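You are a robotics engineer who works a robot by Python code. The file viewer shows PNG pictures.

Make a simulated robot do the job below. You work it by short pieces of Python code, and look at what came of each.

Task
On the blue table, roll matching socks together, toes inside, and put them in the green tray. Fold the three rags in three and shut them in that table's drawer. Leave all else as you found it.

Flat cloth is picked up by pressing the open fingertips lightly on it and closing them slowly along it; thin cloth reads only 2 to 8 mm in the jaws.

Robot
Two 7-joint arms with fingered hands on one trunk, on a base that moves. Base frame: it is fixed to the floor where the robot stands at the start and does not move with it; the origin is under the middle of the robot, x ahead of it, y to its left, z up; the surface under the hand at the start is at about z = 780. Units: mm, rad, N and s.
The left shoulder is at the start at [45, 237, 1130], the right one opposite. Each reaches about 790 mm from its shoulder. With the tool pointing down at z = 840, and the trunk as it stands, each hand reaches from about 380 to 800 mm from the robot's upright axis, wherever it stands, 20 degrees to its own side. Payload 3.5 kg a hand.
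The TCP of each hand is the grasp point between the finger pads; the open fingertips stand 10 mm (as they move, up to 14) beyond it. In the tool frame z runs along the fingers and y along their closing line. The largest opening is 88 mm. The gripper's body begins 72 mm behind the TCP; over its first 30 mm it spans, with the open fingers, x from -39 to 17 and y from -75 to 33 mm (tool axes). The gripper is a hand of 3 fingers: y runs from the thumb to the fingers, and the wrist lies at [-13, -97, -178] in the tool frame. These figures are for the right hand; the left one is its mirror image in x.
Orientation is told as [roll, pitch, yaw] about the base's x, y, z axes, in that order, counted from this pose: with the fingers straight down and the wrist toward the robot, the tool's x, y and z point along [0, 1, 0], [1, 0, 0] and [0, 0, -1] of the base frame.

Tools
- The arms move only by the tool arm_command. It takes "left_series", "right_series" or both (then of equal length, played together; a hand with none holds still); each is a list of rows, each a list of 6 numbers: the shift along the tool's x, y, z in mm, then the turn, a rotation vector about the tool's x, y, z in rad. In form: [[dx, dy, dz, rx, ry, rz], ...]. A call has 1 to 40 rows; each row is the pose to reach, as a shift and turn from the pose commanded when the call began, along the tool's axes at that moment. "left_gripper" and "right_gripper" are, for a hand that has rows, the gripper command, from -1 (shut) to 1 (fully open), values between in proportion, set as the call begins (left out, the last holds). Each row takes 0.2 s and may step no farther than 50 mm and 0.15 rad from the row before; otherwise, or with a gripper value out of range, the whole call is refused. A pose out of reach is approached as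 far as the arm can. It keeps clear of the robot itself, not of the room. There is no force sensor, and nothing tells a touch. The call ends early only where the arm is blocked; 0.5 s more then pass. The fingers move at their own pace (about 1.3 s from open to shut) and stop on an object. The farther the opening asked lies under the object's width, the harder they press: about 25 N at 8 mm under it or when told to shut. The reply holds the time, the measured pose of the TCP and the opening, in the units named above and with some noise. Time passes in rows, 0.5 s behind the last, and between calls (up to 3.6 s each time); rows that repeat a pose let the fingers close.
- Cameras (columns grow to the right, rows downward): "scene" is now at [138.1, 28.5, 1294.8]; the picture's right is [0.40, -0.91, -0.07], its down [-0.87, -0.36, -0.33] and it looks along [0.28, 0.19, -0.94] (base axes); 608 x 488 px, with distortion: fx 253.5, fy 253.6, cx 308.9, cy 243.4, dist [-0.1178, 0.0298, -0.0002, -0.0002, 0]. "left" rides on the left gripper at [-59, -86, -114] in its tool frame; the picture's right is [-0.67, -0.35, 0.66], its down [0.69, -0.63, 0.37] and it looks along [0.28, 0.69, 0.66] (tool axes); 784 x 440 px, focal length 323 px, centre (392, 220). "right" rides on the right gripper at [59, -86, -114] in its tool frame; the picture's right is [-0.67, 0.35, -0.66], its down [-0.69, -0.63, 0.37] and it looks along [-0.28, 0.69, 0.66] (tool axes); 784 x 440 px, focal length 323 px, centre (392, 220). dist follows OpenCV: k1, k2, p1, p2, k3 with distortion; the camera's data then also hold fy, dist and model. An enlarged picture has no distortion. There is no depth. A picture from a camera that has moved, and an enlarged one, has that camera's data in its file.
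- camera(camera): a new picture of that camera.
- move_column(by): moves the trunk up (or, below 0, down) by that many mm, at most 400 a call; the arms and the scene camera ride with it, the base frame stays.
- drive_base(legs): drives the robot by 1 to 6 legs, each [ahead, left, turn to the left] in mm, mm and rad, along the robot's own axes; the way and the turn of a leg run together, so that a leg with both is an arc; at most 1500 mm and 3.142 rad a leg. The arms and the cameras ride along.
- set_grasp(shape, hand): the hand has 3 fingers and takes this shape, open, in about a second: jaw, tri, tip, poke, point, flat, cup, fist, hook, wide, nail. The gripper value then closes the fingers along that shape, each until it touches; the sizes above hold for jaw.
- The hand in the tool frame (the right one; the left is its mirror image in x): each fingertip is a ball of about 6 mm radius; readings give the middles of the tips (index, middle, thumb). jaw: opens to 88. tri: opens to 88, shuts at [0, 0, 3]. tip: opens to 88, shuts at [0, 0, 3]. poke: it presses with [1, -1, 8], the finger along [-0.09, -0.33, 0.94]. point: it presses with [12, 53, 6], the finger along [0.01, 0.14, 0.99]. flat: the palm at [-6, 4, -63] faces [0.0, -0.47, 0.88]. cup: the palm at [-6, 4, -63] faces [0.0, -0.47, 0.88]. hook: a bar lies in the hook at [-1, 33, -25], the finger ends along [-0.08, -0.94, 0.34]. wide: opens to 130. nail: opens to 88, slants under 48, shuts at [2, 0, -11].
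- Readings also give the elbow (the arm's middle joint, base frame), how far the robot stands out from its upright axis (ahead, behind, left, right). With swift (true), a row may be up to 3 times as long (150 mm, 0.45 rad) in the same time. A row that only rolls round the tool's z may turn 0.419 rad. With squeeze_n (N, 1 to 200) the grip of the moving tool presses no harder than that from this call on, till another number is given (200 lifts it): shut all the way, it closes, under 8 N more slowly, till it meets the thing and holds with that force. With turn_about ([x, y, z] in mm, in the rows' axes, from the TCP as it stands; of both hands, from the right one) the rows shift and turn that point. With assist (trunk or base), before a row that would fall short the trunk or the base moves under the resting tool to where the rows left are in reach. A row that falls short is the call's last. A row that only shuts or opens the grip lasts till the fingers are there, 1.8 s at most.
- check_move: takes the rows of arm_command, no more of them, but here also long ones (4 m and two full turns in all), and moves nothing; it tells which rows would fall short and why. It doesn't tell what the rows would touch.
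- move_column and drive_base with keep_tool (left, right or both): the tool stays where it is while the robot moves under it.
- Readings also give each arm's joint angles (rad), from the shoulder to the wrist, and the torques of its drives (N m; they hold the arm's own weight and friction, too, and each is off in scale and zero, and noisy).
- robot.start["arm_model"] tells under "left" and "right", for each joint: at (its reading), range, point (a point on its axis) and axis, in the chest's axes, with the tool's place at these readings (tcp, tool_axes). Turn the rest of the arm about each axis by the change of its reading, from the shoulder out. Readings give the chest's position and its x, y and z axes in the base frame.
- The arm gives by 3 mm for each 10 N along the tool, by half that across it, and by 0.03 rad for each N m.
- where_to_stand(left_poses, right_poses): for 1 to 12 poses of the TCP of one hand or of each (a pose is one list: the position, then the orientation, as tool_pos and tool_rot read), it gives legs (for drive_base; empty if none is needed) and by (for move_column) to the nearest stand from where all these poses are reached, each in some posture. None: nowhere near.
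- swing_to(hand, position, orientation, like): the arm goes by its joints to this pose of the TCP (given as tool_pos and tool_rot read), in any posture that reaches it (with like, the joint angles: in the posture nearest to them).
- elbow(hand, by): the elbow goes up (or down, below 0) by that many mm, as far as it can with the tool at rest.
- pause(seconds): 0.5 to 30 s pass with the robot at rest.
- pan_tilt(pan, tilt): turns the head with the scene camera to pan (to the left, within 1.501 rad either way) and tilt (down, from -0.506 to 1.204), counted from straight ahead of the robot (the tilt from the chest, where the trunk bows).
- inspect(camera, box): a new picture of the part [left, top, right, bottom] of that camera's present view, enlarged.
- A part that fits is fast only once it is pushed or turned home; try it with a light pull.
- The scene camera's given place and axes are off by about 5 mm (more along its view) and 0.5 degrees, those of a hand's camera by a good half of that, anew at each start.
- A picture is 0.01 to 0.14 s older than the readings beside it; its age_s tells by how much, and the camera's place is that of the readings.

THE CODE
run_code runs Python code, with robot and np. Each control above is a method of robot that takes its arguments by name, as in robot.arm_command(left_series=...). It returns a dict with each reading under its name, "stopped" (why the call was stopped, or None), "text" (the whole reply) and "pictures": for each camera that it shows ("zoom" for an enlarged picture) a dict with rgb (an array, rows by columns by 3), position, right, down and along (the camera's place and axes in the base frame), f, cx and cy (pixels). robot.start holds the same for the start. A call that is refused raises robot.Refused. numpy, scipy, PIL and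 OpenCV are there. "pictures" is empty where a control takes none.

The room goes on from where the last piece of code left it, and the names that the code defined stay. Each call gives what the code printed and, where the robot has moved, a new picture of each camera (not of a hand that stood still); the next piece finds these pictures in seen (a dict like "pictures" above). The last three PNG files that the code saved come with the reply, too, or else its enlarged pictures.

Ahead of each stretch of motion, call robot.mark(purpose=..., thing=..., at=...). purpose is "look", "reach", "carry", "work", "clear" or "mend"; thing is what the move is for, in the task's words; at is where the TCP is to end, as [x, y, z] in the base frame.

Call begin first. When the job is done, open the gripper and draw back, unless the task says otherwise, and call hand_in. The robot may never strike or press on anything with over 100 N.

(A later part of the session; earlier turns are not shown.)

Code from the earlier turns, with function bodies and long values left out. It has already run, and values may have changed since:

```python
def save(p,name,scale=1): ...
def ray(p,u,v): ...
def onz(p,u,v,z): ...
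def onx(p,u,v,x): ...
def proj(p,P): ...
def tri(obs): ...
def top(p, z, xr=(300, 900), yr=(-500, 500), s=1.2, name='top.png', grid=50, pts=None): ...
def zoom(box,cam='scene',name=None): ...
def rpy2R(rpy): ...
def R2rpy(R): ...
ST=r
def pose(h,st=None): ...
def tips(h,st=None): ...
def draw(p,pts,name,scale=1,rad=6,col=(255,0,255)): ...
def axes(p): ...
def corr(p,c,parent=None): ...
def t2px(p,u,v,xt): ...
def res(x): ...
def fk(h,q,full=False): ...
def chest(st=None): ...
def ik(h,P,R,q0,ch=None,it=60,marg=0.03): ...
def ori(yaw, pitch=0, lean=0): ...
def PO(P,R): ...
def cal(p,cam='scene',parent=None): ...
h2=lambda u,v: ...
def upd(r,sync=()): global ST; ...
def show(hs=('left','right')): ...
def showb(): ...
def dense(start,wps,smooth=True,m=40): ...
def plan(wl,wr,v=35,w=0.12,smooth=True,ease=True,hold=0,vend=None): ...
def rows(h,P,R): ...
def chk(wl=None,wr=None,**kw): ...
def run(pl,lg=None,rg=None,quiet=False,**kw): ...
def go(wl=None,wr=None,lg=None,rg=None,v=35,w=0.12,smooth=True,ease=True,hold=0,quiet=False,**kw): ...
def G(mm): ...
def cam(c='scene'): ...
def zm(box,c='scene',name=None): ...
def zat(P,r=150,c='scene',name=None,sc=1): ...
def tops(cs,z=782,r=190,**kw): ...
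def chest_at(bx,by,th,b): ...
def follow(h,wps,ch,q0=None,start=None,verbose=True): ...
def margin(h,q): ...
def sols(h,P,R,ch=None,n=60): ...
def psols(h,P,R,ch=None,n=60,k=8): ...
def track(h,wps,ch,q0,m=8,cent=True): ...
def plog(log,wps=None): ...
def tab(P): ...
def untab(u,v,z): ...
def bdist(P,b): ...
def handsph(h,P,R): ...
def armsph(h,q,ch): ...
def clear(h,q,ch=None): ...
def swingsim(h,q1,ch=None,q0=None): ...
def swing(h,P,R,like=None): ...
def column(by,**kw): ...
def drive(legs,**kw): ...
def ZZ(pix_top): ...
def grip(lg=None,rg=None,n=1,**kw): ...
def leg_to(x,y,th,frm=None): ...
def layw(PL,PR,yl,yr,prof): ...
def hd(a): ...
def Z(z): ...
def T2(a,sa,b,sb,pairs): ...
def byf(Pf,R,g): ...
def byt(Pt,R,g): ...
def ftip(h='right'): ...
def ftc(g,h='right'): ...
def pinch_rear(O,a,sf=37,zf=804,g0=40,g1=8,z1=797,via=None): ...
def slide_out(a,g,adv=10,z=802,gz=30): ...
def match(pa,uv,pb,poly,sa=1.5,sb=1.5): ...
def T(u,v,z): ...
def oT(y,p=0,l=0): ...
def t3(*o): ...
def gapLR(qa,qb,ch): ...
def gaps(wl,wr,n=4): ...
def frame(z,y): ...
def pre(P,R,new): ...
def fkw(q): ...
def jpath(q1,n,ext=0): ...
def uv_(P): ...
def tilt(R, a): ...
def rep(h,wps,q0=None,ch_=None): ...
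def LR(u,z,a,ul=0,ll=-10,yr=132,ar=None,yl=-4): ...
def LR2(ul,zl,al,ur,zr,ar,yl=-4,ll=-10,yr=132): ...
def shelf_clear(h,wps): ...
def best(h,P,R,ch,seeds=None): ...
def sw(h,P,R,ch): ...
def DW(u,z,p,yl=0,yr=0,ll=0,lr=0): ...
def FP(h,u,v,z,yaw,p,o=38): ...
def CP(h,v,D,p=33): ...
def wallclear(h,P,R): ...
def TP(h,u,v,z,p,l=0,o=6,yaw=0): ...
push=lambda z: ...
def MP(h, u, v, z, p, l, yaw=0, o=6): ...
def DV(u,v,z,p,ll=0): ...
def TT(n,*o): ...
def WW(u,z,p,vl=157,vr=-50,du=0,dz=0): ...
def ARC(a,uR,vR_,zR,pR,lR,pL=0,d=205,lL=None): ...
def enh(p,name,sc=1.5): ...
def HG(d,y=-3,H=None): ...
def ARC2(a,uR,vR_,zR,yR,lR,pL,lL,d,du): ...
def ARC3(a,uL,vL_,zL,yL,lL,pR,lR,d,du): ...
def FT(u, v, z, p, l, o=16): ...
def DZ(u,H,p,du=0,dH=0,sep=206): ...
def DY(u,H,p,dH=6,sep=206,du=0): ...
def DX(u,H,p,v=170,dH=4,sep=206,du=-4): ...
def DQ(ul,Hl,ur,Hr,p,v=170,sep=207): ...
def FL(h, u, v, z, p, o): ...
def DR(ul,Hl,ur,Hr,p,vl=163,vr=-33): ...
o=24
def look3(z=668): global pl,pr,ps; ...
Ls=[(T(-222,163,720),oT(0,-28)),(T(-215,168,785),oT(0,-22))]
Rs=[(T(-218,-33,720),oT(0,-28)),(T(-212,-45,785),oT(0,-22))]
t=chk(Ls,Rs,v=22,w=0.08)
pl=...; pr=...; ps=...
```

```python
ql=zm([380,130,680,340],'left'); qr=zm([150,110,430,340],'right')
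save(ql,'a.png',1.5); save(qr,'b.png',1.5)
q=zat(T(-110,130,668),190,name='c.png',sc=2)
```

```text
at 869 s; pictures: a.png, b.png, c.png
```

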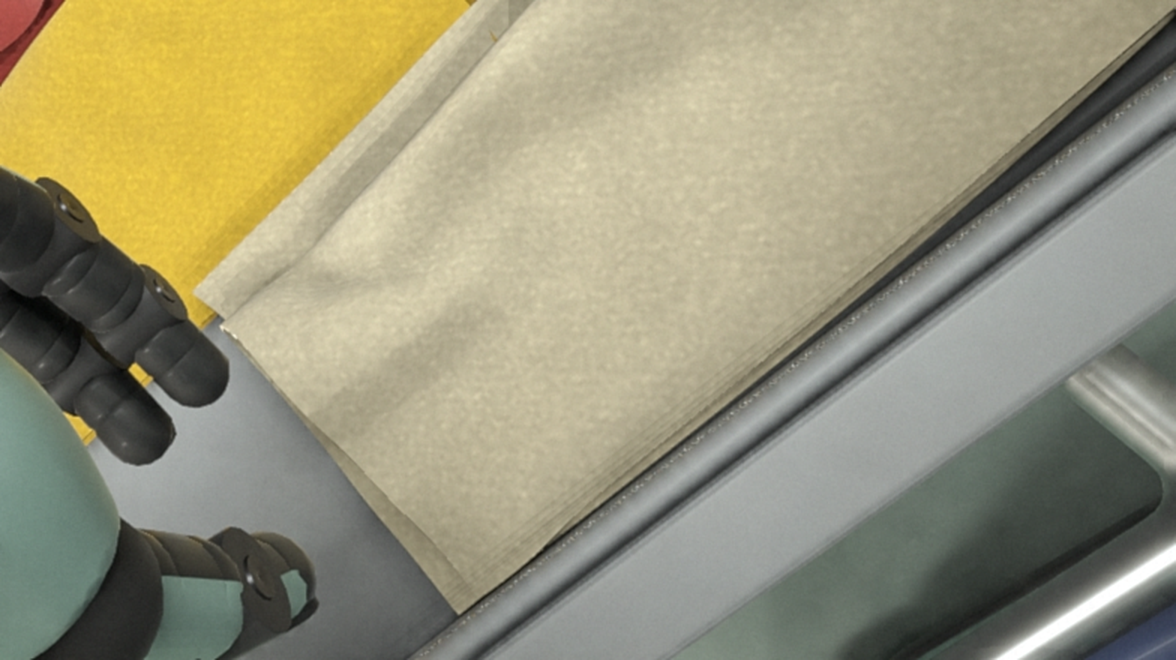

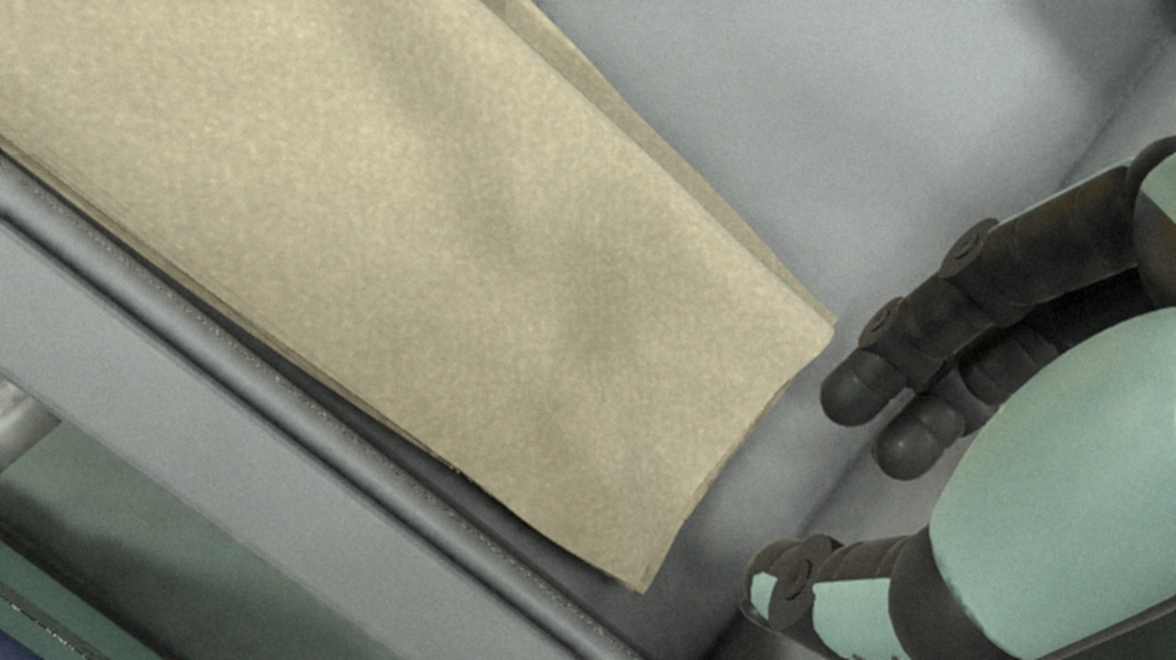

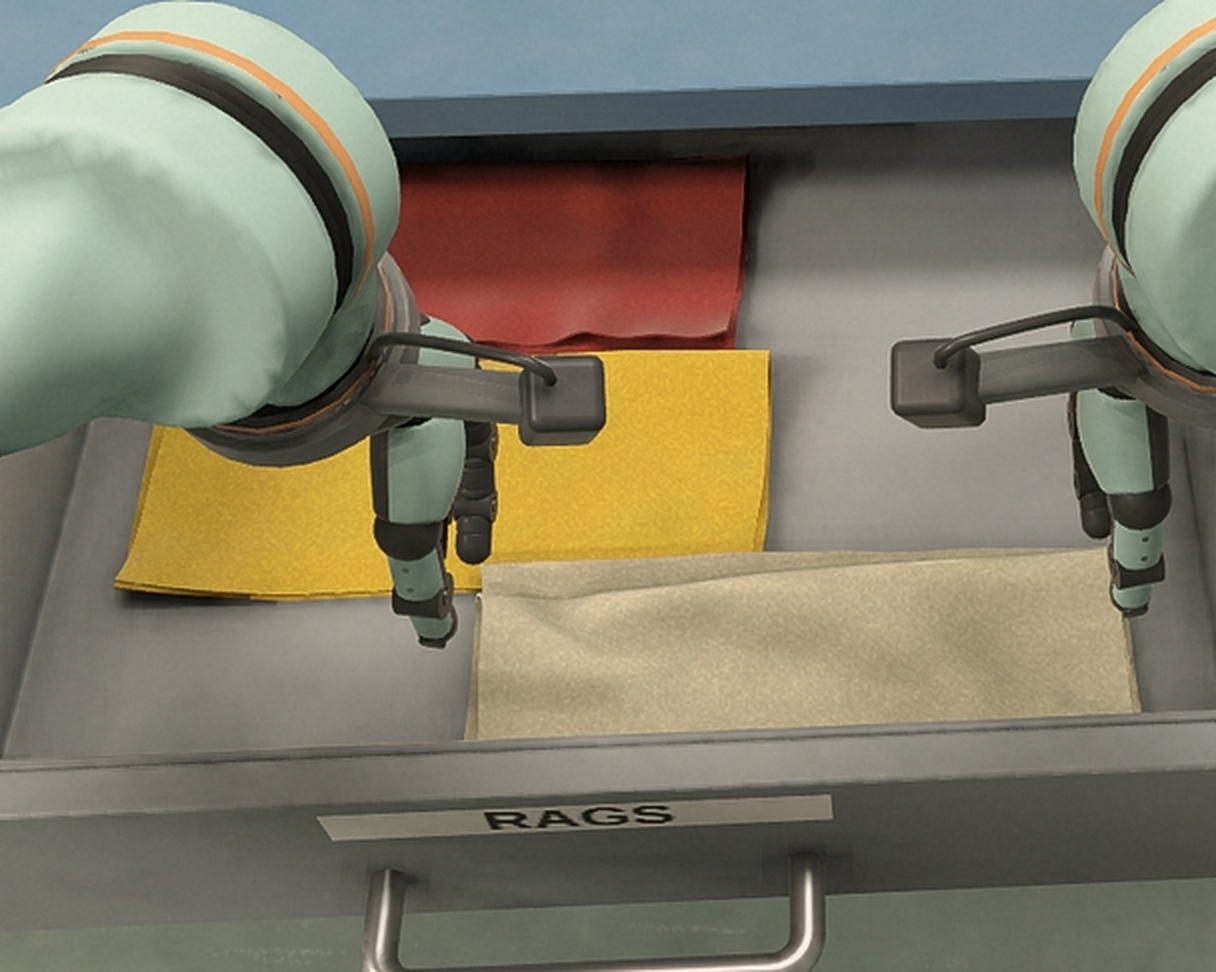

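```python
ps=cam('scene')
top([pl],690,xr=(-20,120),yr=(0,240),s=3,grid=20,name='a.png')
q=zat(T(-300,130,690),120); top([q],690,xr=(-20,120),yr=(0,240),s=3,grid=20,name='b.png')
print(T(-313,140,690.5))
def HP(d,p,up=0): return (T(-313+d,140,690.5+up)+5*oT(0,p)[:,2],oT(0,p))
Ls=[(T(-262,158,800),oT(0,-5)),(T(-325,143,775),oT(0,18)),(HP(0,25)[0]-40*oT(0,25)[:,2],oT(0,25)),HP(0,25)]
Rs=[(T(-215,-90,820),oT(0,-10)),(T(-225,-150,850),oT(0,5)),(T(-232,-185,862),oT(0,12)),(T(-235,-200,865),oT(0,15))]
for a in Ls: print(wallclear('left',*a))
print(gaps(Ls,Rs))
t=chk(Ls,Rs,v=30,w=0.12)
```

```text
[ 13.753 119.1   690.5  ]
(102, 'knuckle')
(87, 'knuckle')
(48, 'knuckle')
(16, 'knuckle')
([55, 81, 111, 144, 178, 207, 237, 253, 260], [224, 244, 266, 289, 314, 340, 366, 384, 392])
10 rows: every row is in reach
left fingertips at the last pose, as now bent (base frame): [[33.0, 115.0, 690.0], [32.0, 129.0, 690.0], [-1.0, 119.0, 674.0]]
right fingertips at the last pose, as now bent (base frame): [[125.0, -212.0, 867.0], [126.0, -227.0, 867.0], [89.0, -219.0, 857.0]]
at 869 s; pictures: scene, a.png, b.png
```

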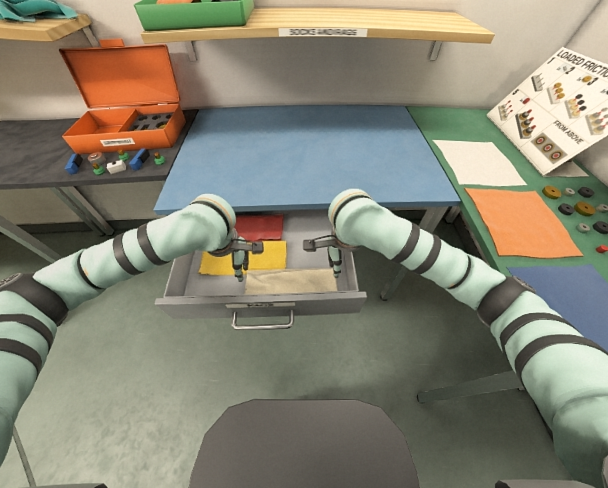

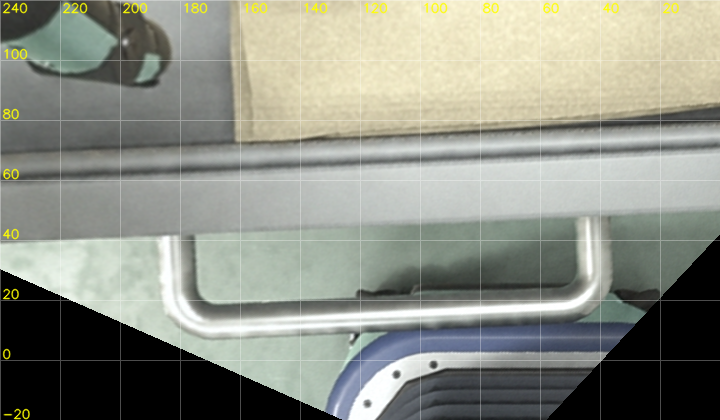

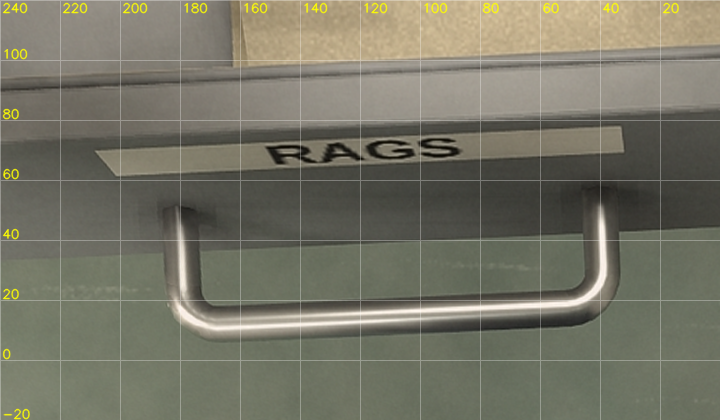

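```python
robot.mark(purpose='reach',thing='drawer handle',at=Ls[-1][0].tolist())
go(Ls,Rs,lg=G(34),rg=1,v=28,w=0.11)
q=zat(T(-300,130,700),110,name='a.png',sc=1.5)
print([uv_(x) for x in tips('left')])
```

```text
left [ 14.9 119.5 685.7] rpy [  0. -25.   3.] err [-1.   0.3 -0.3] [ 0.    -0.004  0.005] gap 33.3 elbow [-220.0, 401.0, 833.0] q [ 0.32  0.65 -1.2   2.16 -0.24 -1.72  2.02]
right [ 106.8 -218.1  864.7] rpy [ -0. -15.   3.] err [-0.9 -1.3 -0.3] [-0.002 -0.002  0.003] gap 81.5 elbow [-167.0, -485.0, 951.0] q [ 0.48  1.1  -0.46  2.49  0.86 -1.67  1.59]
[array([-290.,  136.,  692.]), array([-289.,  149.,  693.]), array([-332.,  140.,  672.])]
at 873 s; pictures: scene, right, left, a.png
```

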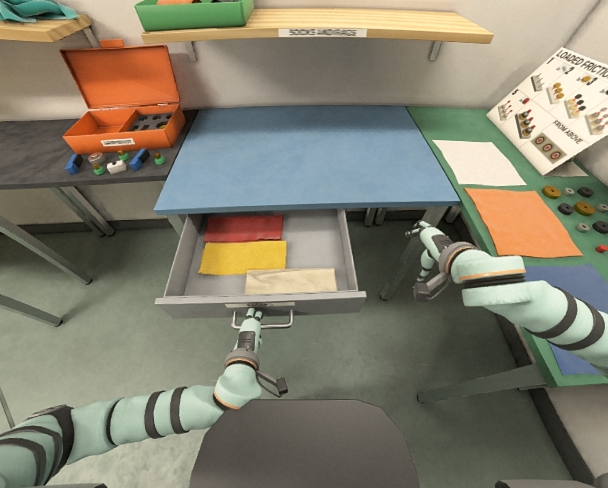

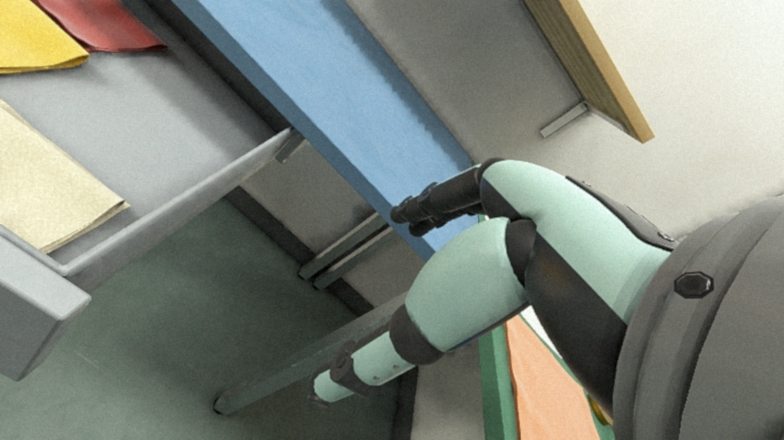

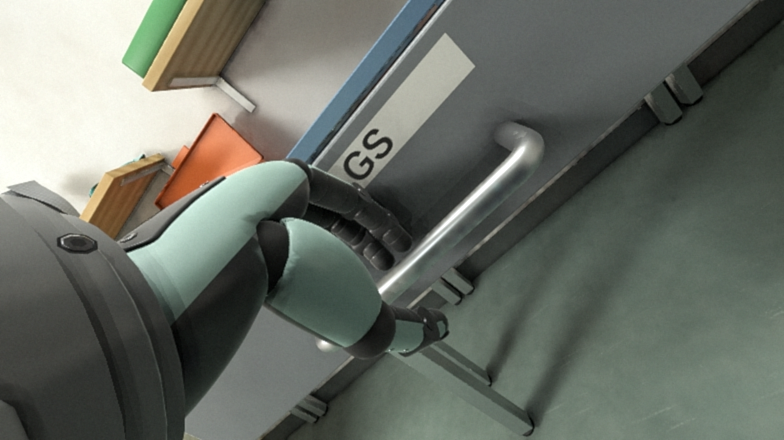

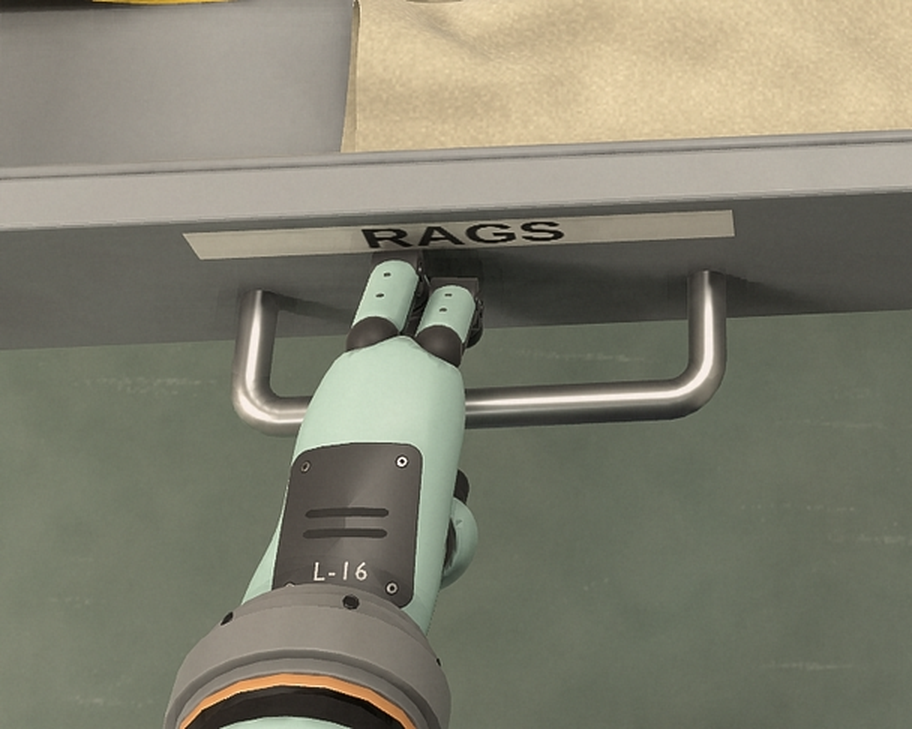

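```python
q=zat(T(-90,130,668),200,name='a.png',sc=2)
top([q],666,xr=(60,420),yr=(-140,360),s=2.2,grid=50,name='b.png')
q2=zm([0,0,260,290],'right'); save(q2,'c.png',1.5)
Ls=[HP(70,29),HP(140,33),HP(210,37),HP(272,40)]
t=chk(Ls,None,v=20,w=0.1)
print(ST['left_joint torques'])
```

```text
15 rows: every row is in reach
left fingertips at the last pose, as now bent (base frame): [[309.0, 129.0, 700.0], [309.0, 143.0, 700.0], [273.0, 132.0, 669.0]]
[3.44, 1.29, 1.16, 4.63, -0.54, -0.18, 0.02]
at 877 s; pictures: scene, a.png, b.png, c.png
```

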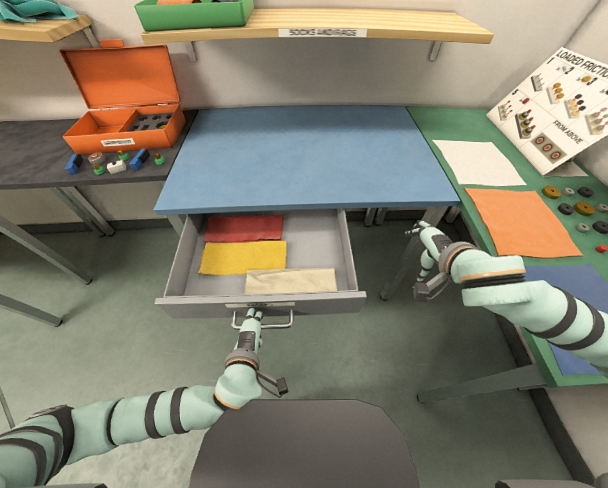

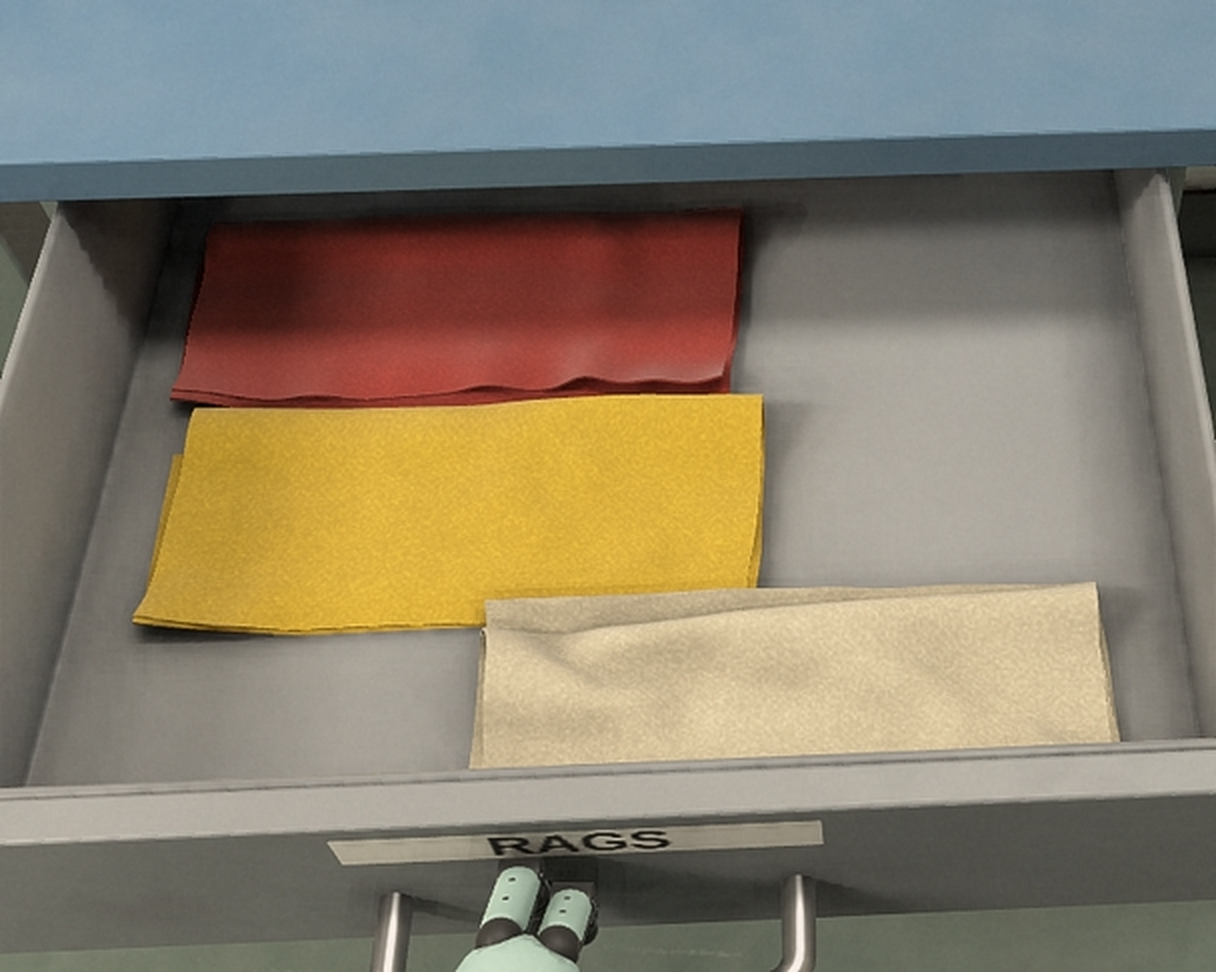

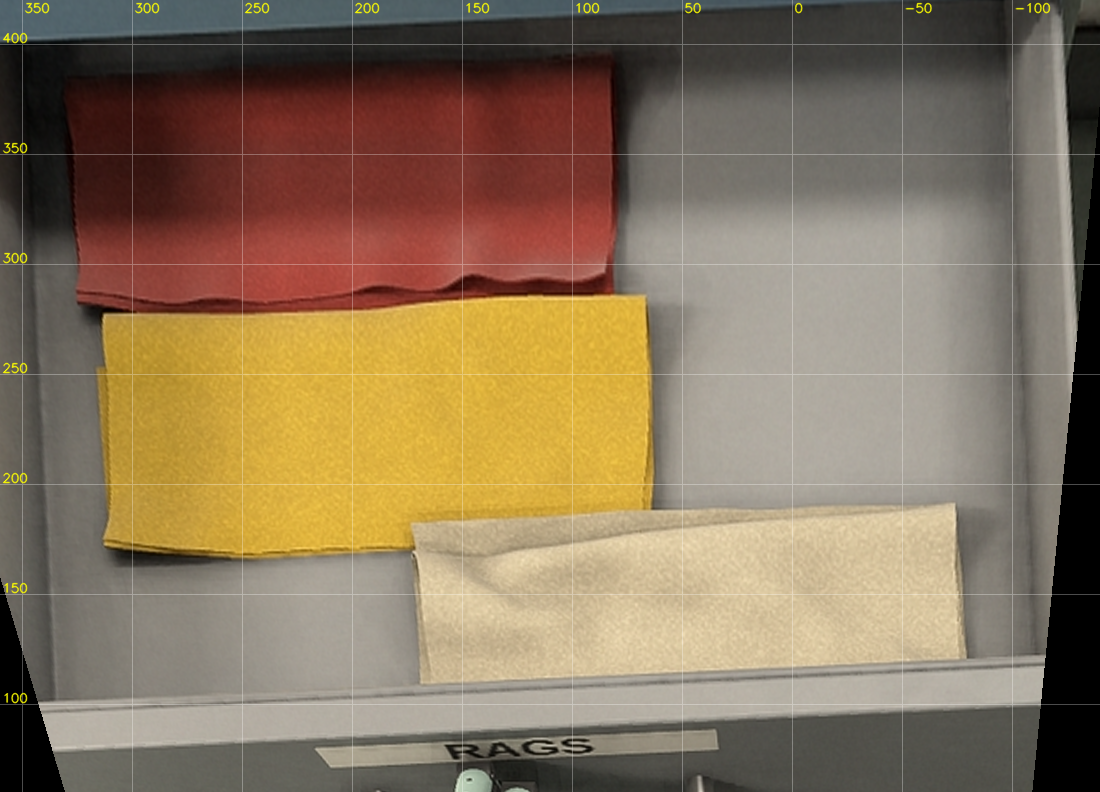

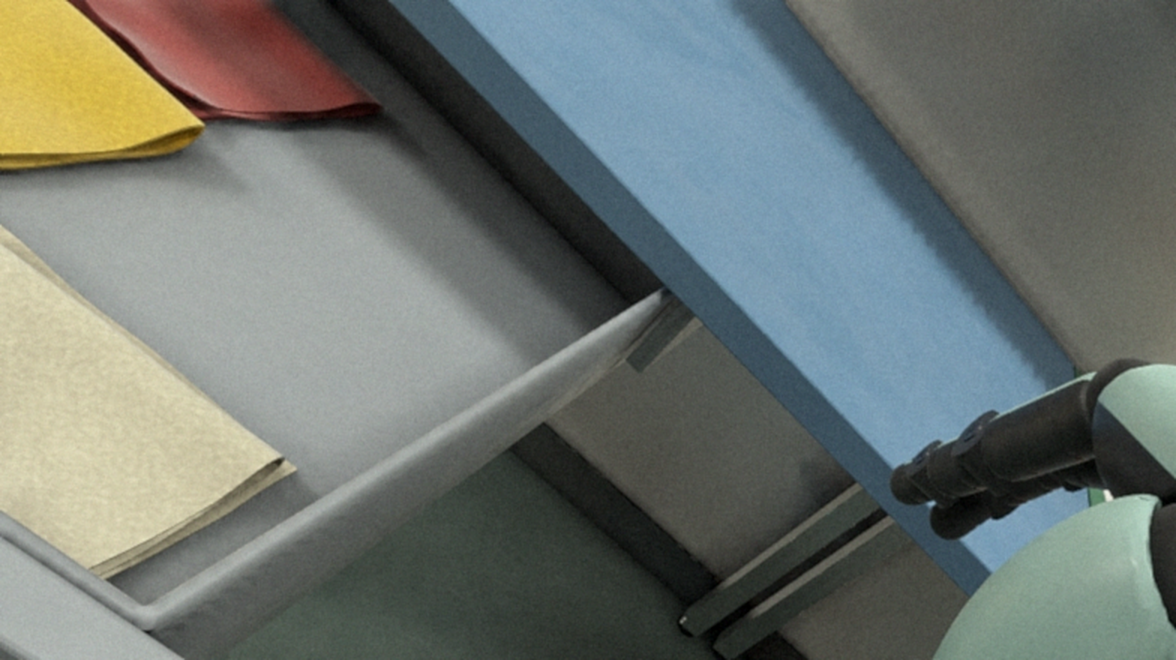

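```python
robot.mark(purpose='work',thing='drawer',at=HP(279,40)[0].tolist())
grip(lg=-1,squeeze_n=20)
print(ST['left_finger_gap'])
if 6<ST['left_finger_gap']<18:
    go(Ls,None,v=20,w=0.1)
    print(ST['left_joint torques'],ST['stopped'],uv_(pose('left')[0]))
    q=zat(T(-10,130,720),260,name='a.png',sc=2)
```

```text
left [ 15.4 120.3 682.8] rpy [  0. -25.   3.] err [-0.5  1.1 -3.2] [ 0.    -0.002  0.007] gap 0.7 elbow [-221.0, 401.0, 832.0] q [ 0.32  0.65 -1.2   2.15 -0.24 -1.72  2.02]
dt 6.5
0.7
at 879 s; pictures: scene, left
```

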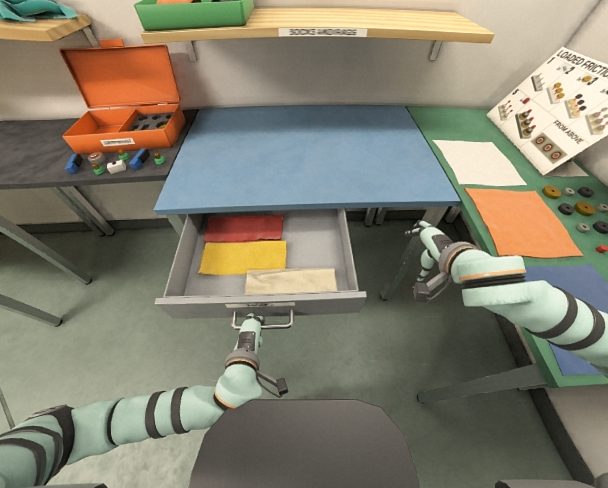

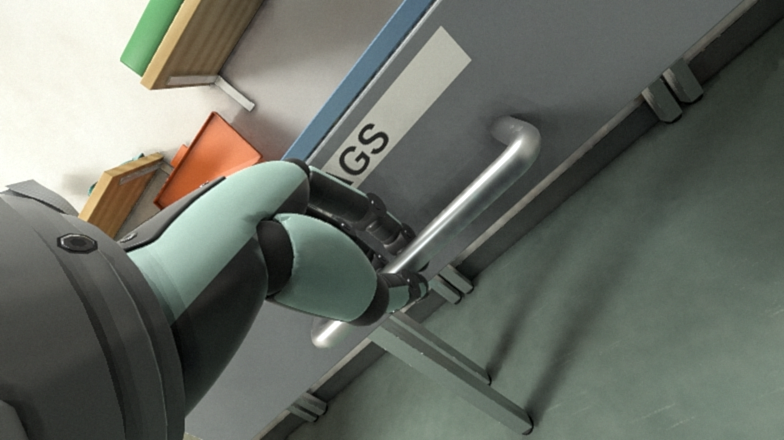

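```python
def HP2(d,p): return (T(-313+d,140,690.5)+7*oT(0,p)[:,2],oT(0,p))
Ls=[HP2(70,29),HP2(140,33),HP2(210,37),HP2(270,40)]
go(Ls,None,v=20,w=0.1)
print(ST['left_joint torques'],ST['stopped'],uv_(pose('left')[0]))
q=zat(T(-10,130,720),260,name='a.png',sc=2)
```

```text
left [289.7 131.8 682.8] rpy [  0. -40.   3.] err [ 1.8 -0.2 -2.3] [-0.     0.002 -0.002] gap 1.7 elbow [-67.0, 340.0, 881.0] q [ 0.86  0.53 -1.17  1.32 -0.37 -1.16  2.18]
[20.67, 5.36, 9.15, 4.66, -3.05, -2.2, 0.19] None [-37. 140. 683.]
at 885 s; pictures: scene, left, a.png
```

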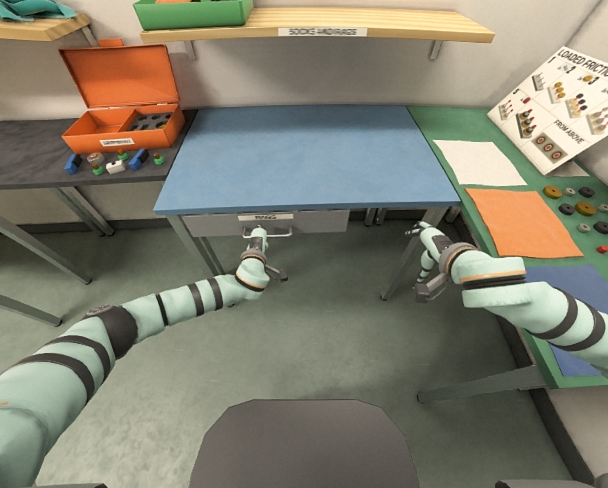

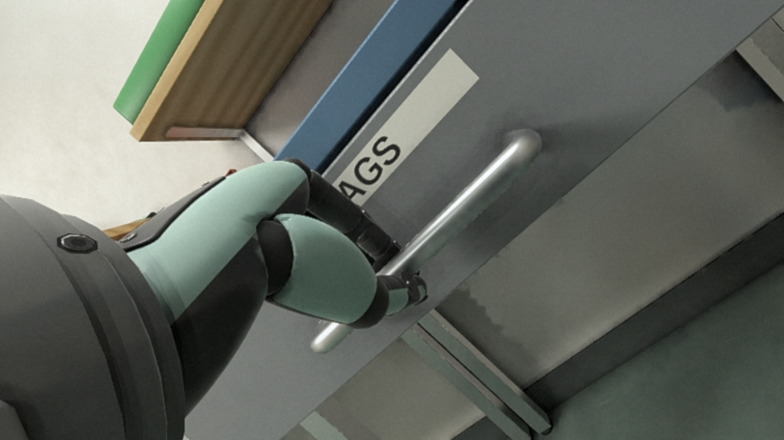

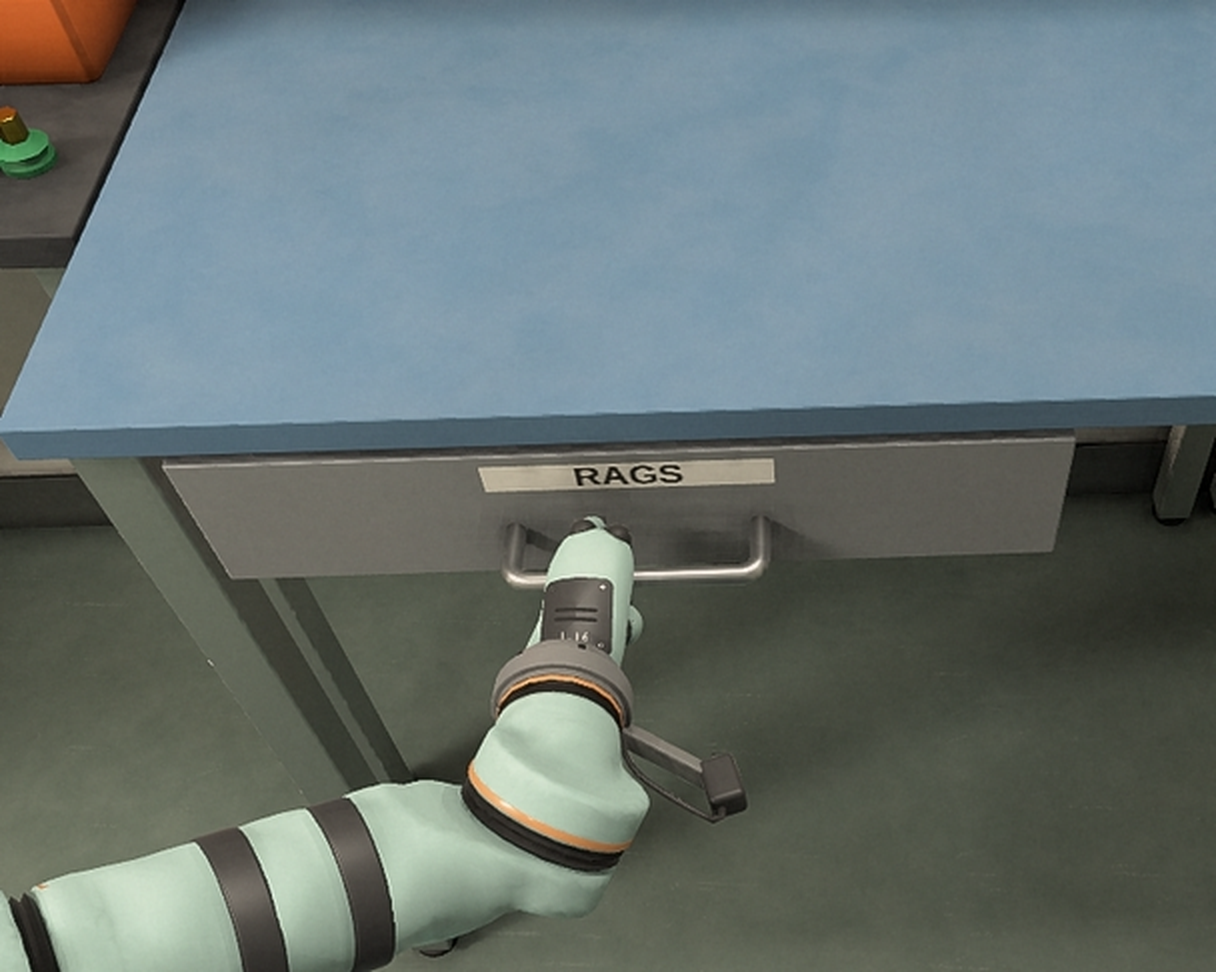

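```python
def bar():
    q=zat(T(-35,130,690),90); im=top([q],690,xr=(250,370),yr=(20,230),s=4,grid=10,name='a.png')
    g=im.astype(float).mean(2)
    for y in (80,95,170):
        c=int((230-y)*4); col=g[:,c-6:c+6].mean(1); i=int(np.argmax(col[200:]))+200
        print(y,uv_(np.array([370-(i+.5)/4,y,690])))
bar()
```

```text
80 [-40.  88. 690.]
95 [-40. 103. 690.]
170 [-43. 178. 690.]
at 887 s; pictures: a.png
```

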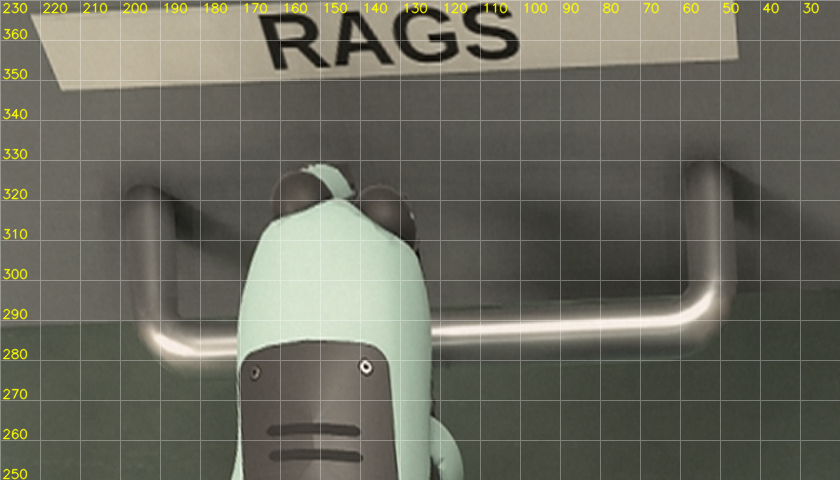

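```python
P,R=HP2(284,40); P=P+np.array([0,0,-2.])
go([(P,R)],None,v=4,w=0.1)
print(ST['left_joint torques'],ST['stopped'],uv_(pose('left')[0]))
bar()
```

```text
left [300.5 132.2 682.3] rpy [  0. -40.   3.] err [-1.4 -0.5 -0.8] [-0.     0.    -0.003] gap 1.7 elbow [-61.0, 333.0, 883.0] q [ 0.88  0.51 -1.17  1.26 -0.38 -1.11  2.19]
[22.27, 5.31, 9.63, 3.35, -2.75, -1.78, 0.23] None [-26. 140. 682.]
80 [-32.  88. 690.]
95 [-31. 103. 690.]
170 [-31. 178. 690.]
at 890 s; pictures: scene, left, a.png
```

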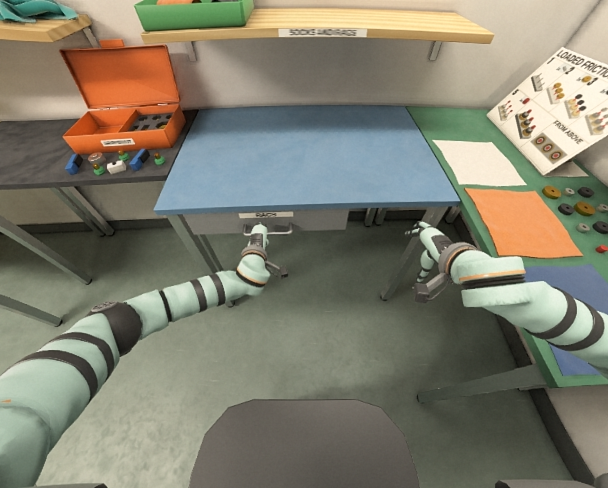

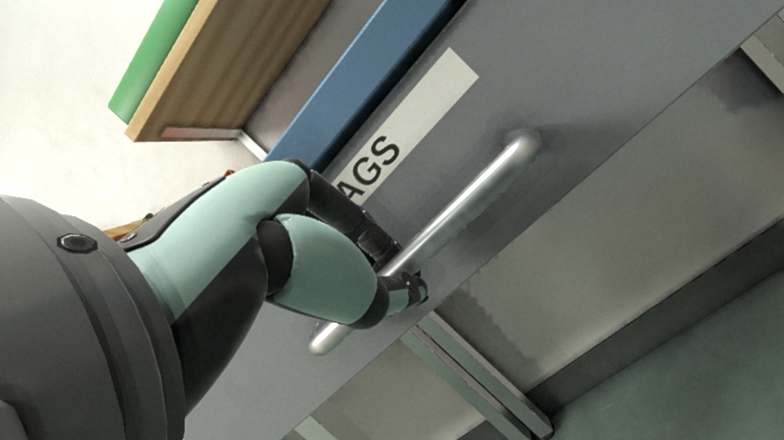

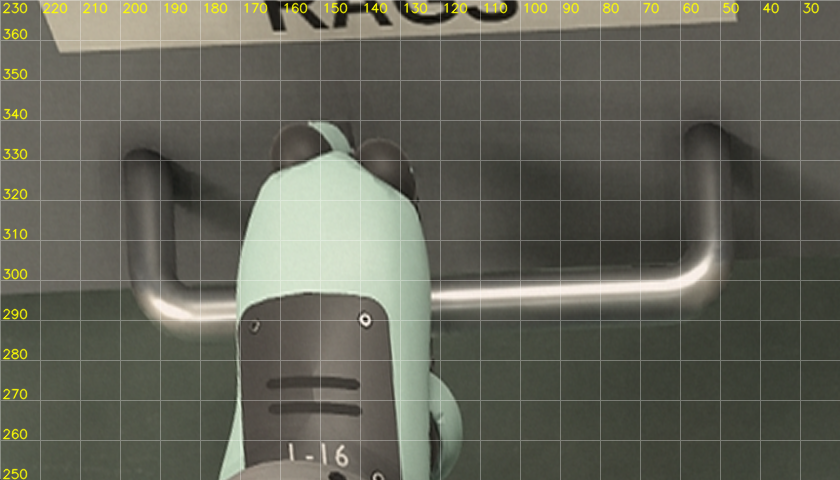

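```python
P,R=HP2(280,40); P=P+np.array([0,0,-1.])
Ls=[(P-45*R[:,2],R),(T(-150,185,800),oT(0,28)),(T(-235,240,865),oT(0,15))]
t=chk(Ls,None,v=28,w=0.1)
if 'short' not in t:
    robot.mark(purpose='clear',thing='drawer handle',at=Ls[-1][0].tolist())
    grip(lg=G(36))
    print(ST['left_finger_gap'])
    if ST['left_finger_gap']>30:
        go(Ls[:1],None,v=20)
        go(Ls[1:],None,lg=1,v=32,w=0.1)
        bar()
        q=zat(T(-10,130,720),260,name='b.png',sc=2)
```

```text
12 rows: left hand would fall short: row 11, 12 (row 11: joint 4 at its end (1 is at the shoulder); short by 3.0 mm and 0.0 rad; another posture of the arm reaches the last pose; with assist the robot looks for a place from which the rows are in reach)
left fingertips at the last pose, as now bent (base frame): [[89.0, 219.0, 865.0], [86.0, 232.0, 864.0], [81.0, 223.0, 862.0]]
at 892 s; pictures: scene
```

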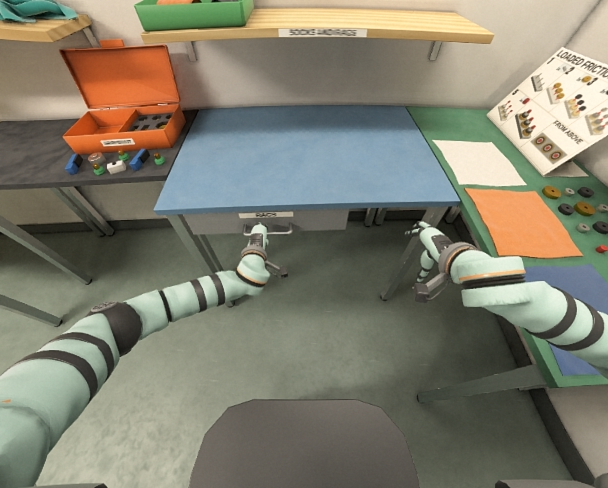

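```python
Ls=[(P-45*R[:,2],R),(T(-130,175,775),oT(0,30)),(T(-185,215,820),oT(0,20))]
t=chk(Ls,None,v=28,w=0.1)
if 'short' not in t:
    robot.mark(purpose='clear',thing='drawer handle',at=Ls[-1][0].tolist())
    grip(lg=G(36))
    print(ST['left_finger_gap'])
    if ST['left_finger_gap']>30:
        go(Ls[:1],None,v=20)
        go(Ls[1:],None,lg=1,v=32,w=0.1)
        bar()
        q=zat(T(-10,130,720),260,name='b.png',sc=2)
```

```text
10 rows: every row is in reach
left fingertips at the last pose, as now bent (base frame): [[141.0, 197.0, 820.0], [138.0, 210.0, 820.0], [133.0, 200.0, 817.0]]
left [302.  132.6 685.4] rpy [  0. -40.   3.] err [ 0.1 -0.1  2.3] [ 0.002  0.    -0.001] gap 33.7 elbow [-60.0, 333.0, 884.0] q [ 0.89  0.51 -1.17  1.26 -0.37 -1.11  2.18]
dt 5.7
33.7
left [269.5 132.  719.5] rpy [  0. -40.   3.] err [0.5 0.9 0.9] [ 0.003 -0.007  0.   ] gap 34.3 elbow [-74.0, 363.0, 885.0] q [ 0.83  0.6  -1.13  1.53 -0.27 -1.26  2.09]
left [137.2 200.7 820.3] rpy [  0. -20.   3.] err [-0.9  0.7  0.3] [ 0.002 -0.004  0.005] gap 81.2 elbow [-127.0, 471.0, 943.0] q [ 0.67  1.02 -0.84  2.34  0.55 -1.7   1.86]
80 [-31.  88. 690.]
95 [-32. 103. 690.]
170 [-31. 178. 690.]
at 900 s; pictures: scene, left, a.png, b.png
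```

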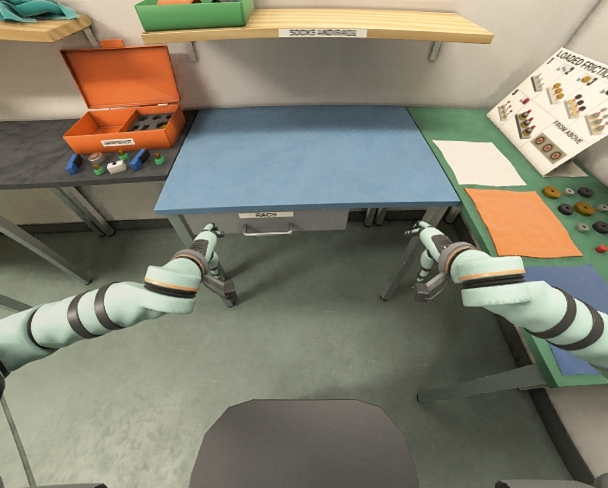

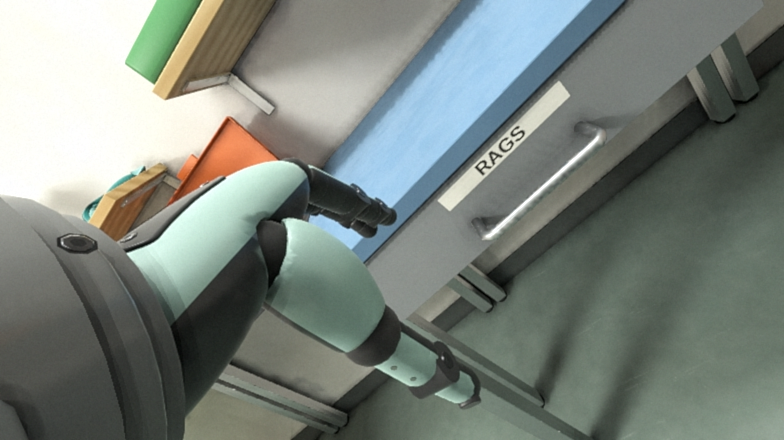

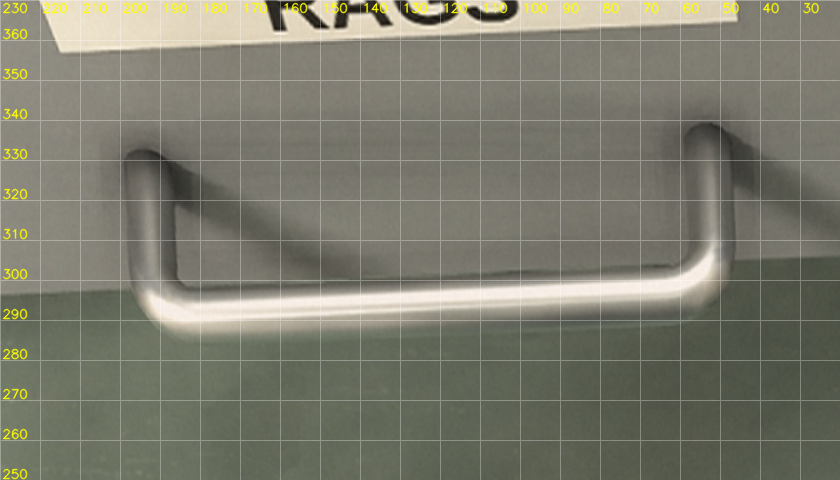

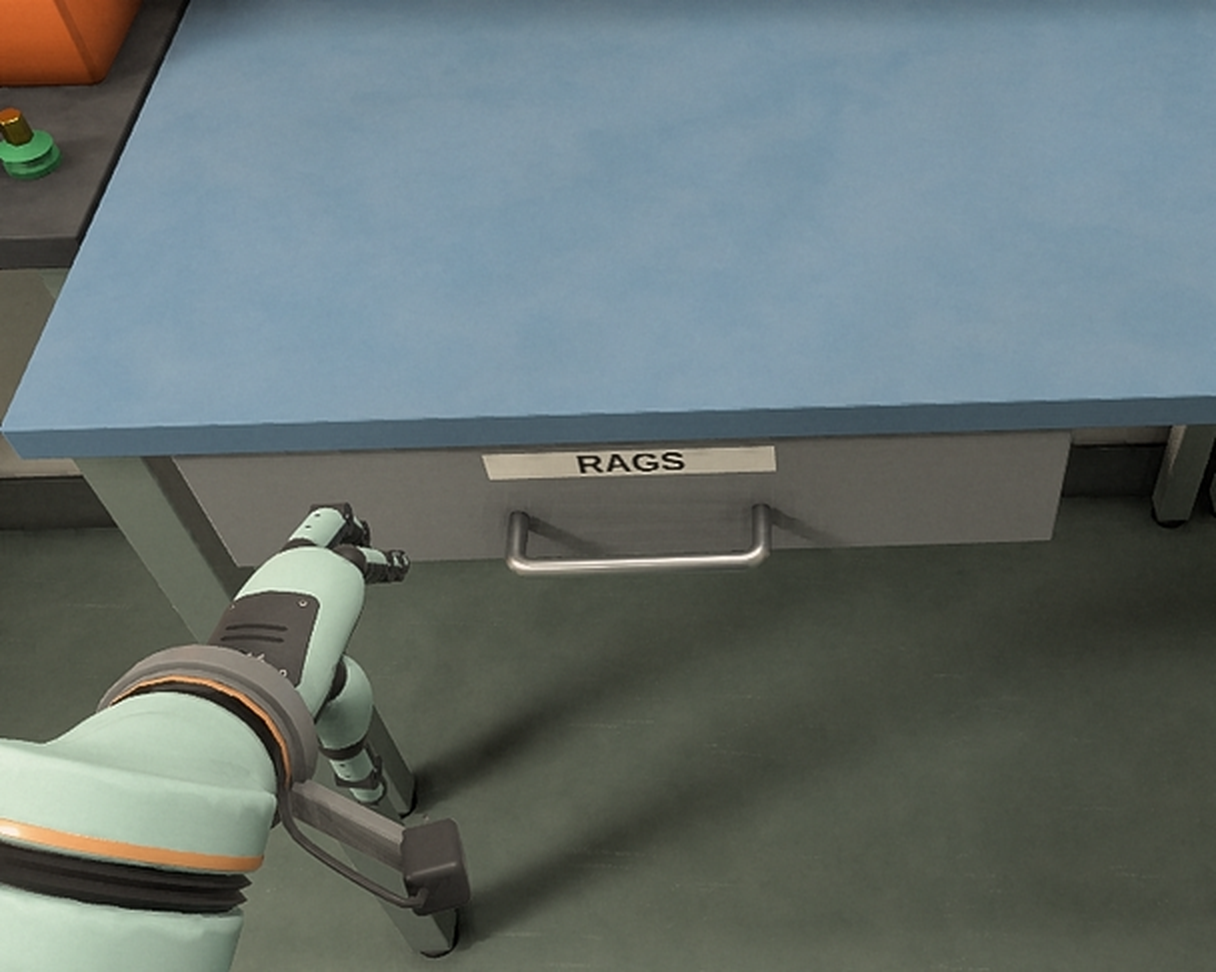

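```python
robot.mark(purpose='look',thing='socks in the green tray',at=pose('left')[0].tolist())
r=robot.pan_tilt(pan=0.15,tilt=0.45)
p=cam('scene')
rgb=np.asarray(p['rgb']).astype(int)
m=(rgb[...,1]-rgb[...,0]>35)&(rgb[...,1]-rgb[...,2]>25); m[200:]=0; m[:,450:]=0; m[:,:150]=0
ys,xs=np.nonzero(m); cx,cy=np.median(xs),np.median(ys); print(cx,cy)
q=zm([cx-75,cy-65,cx+75,cy+55],'scene'); save(q,'a.png',2)
```

```text
262.0 120.0
at 901 s; pictures: scene, a.png
```

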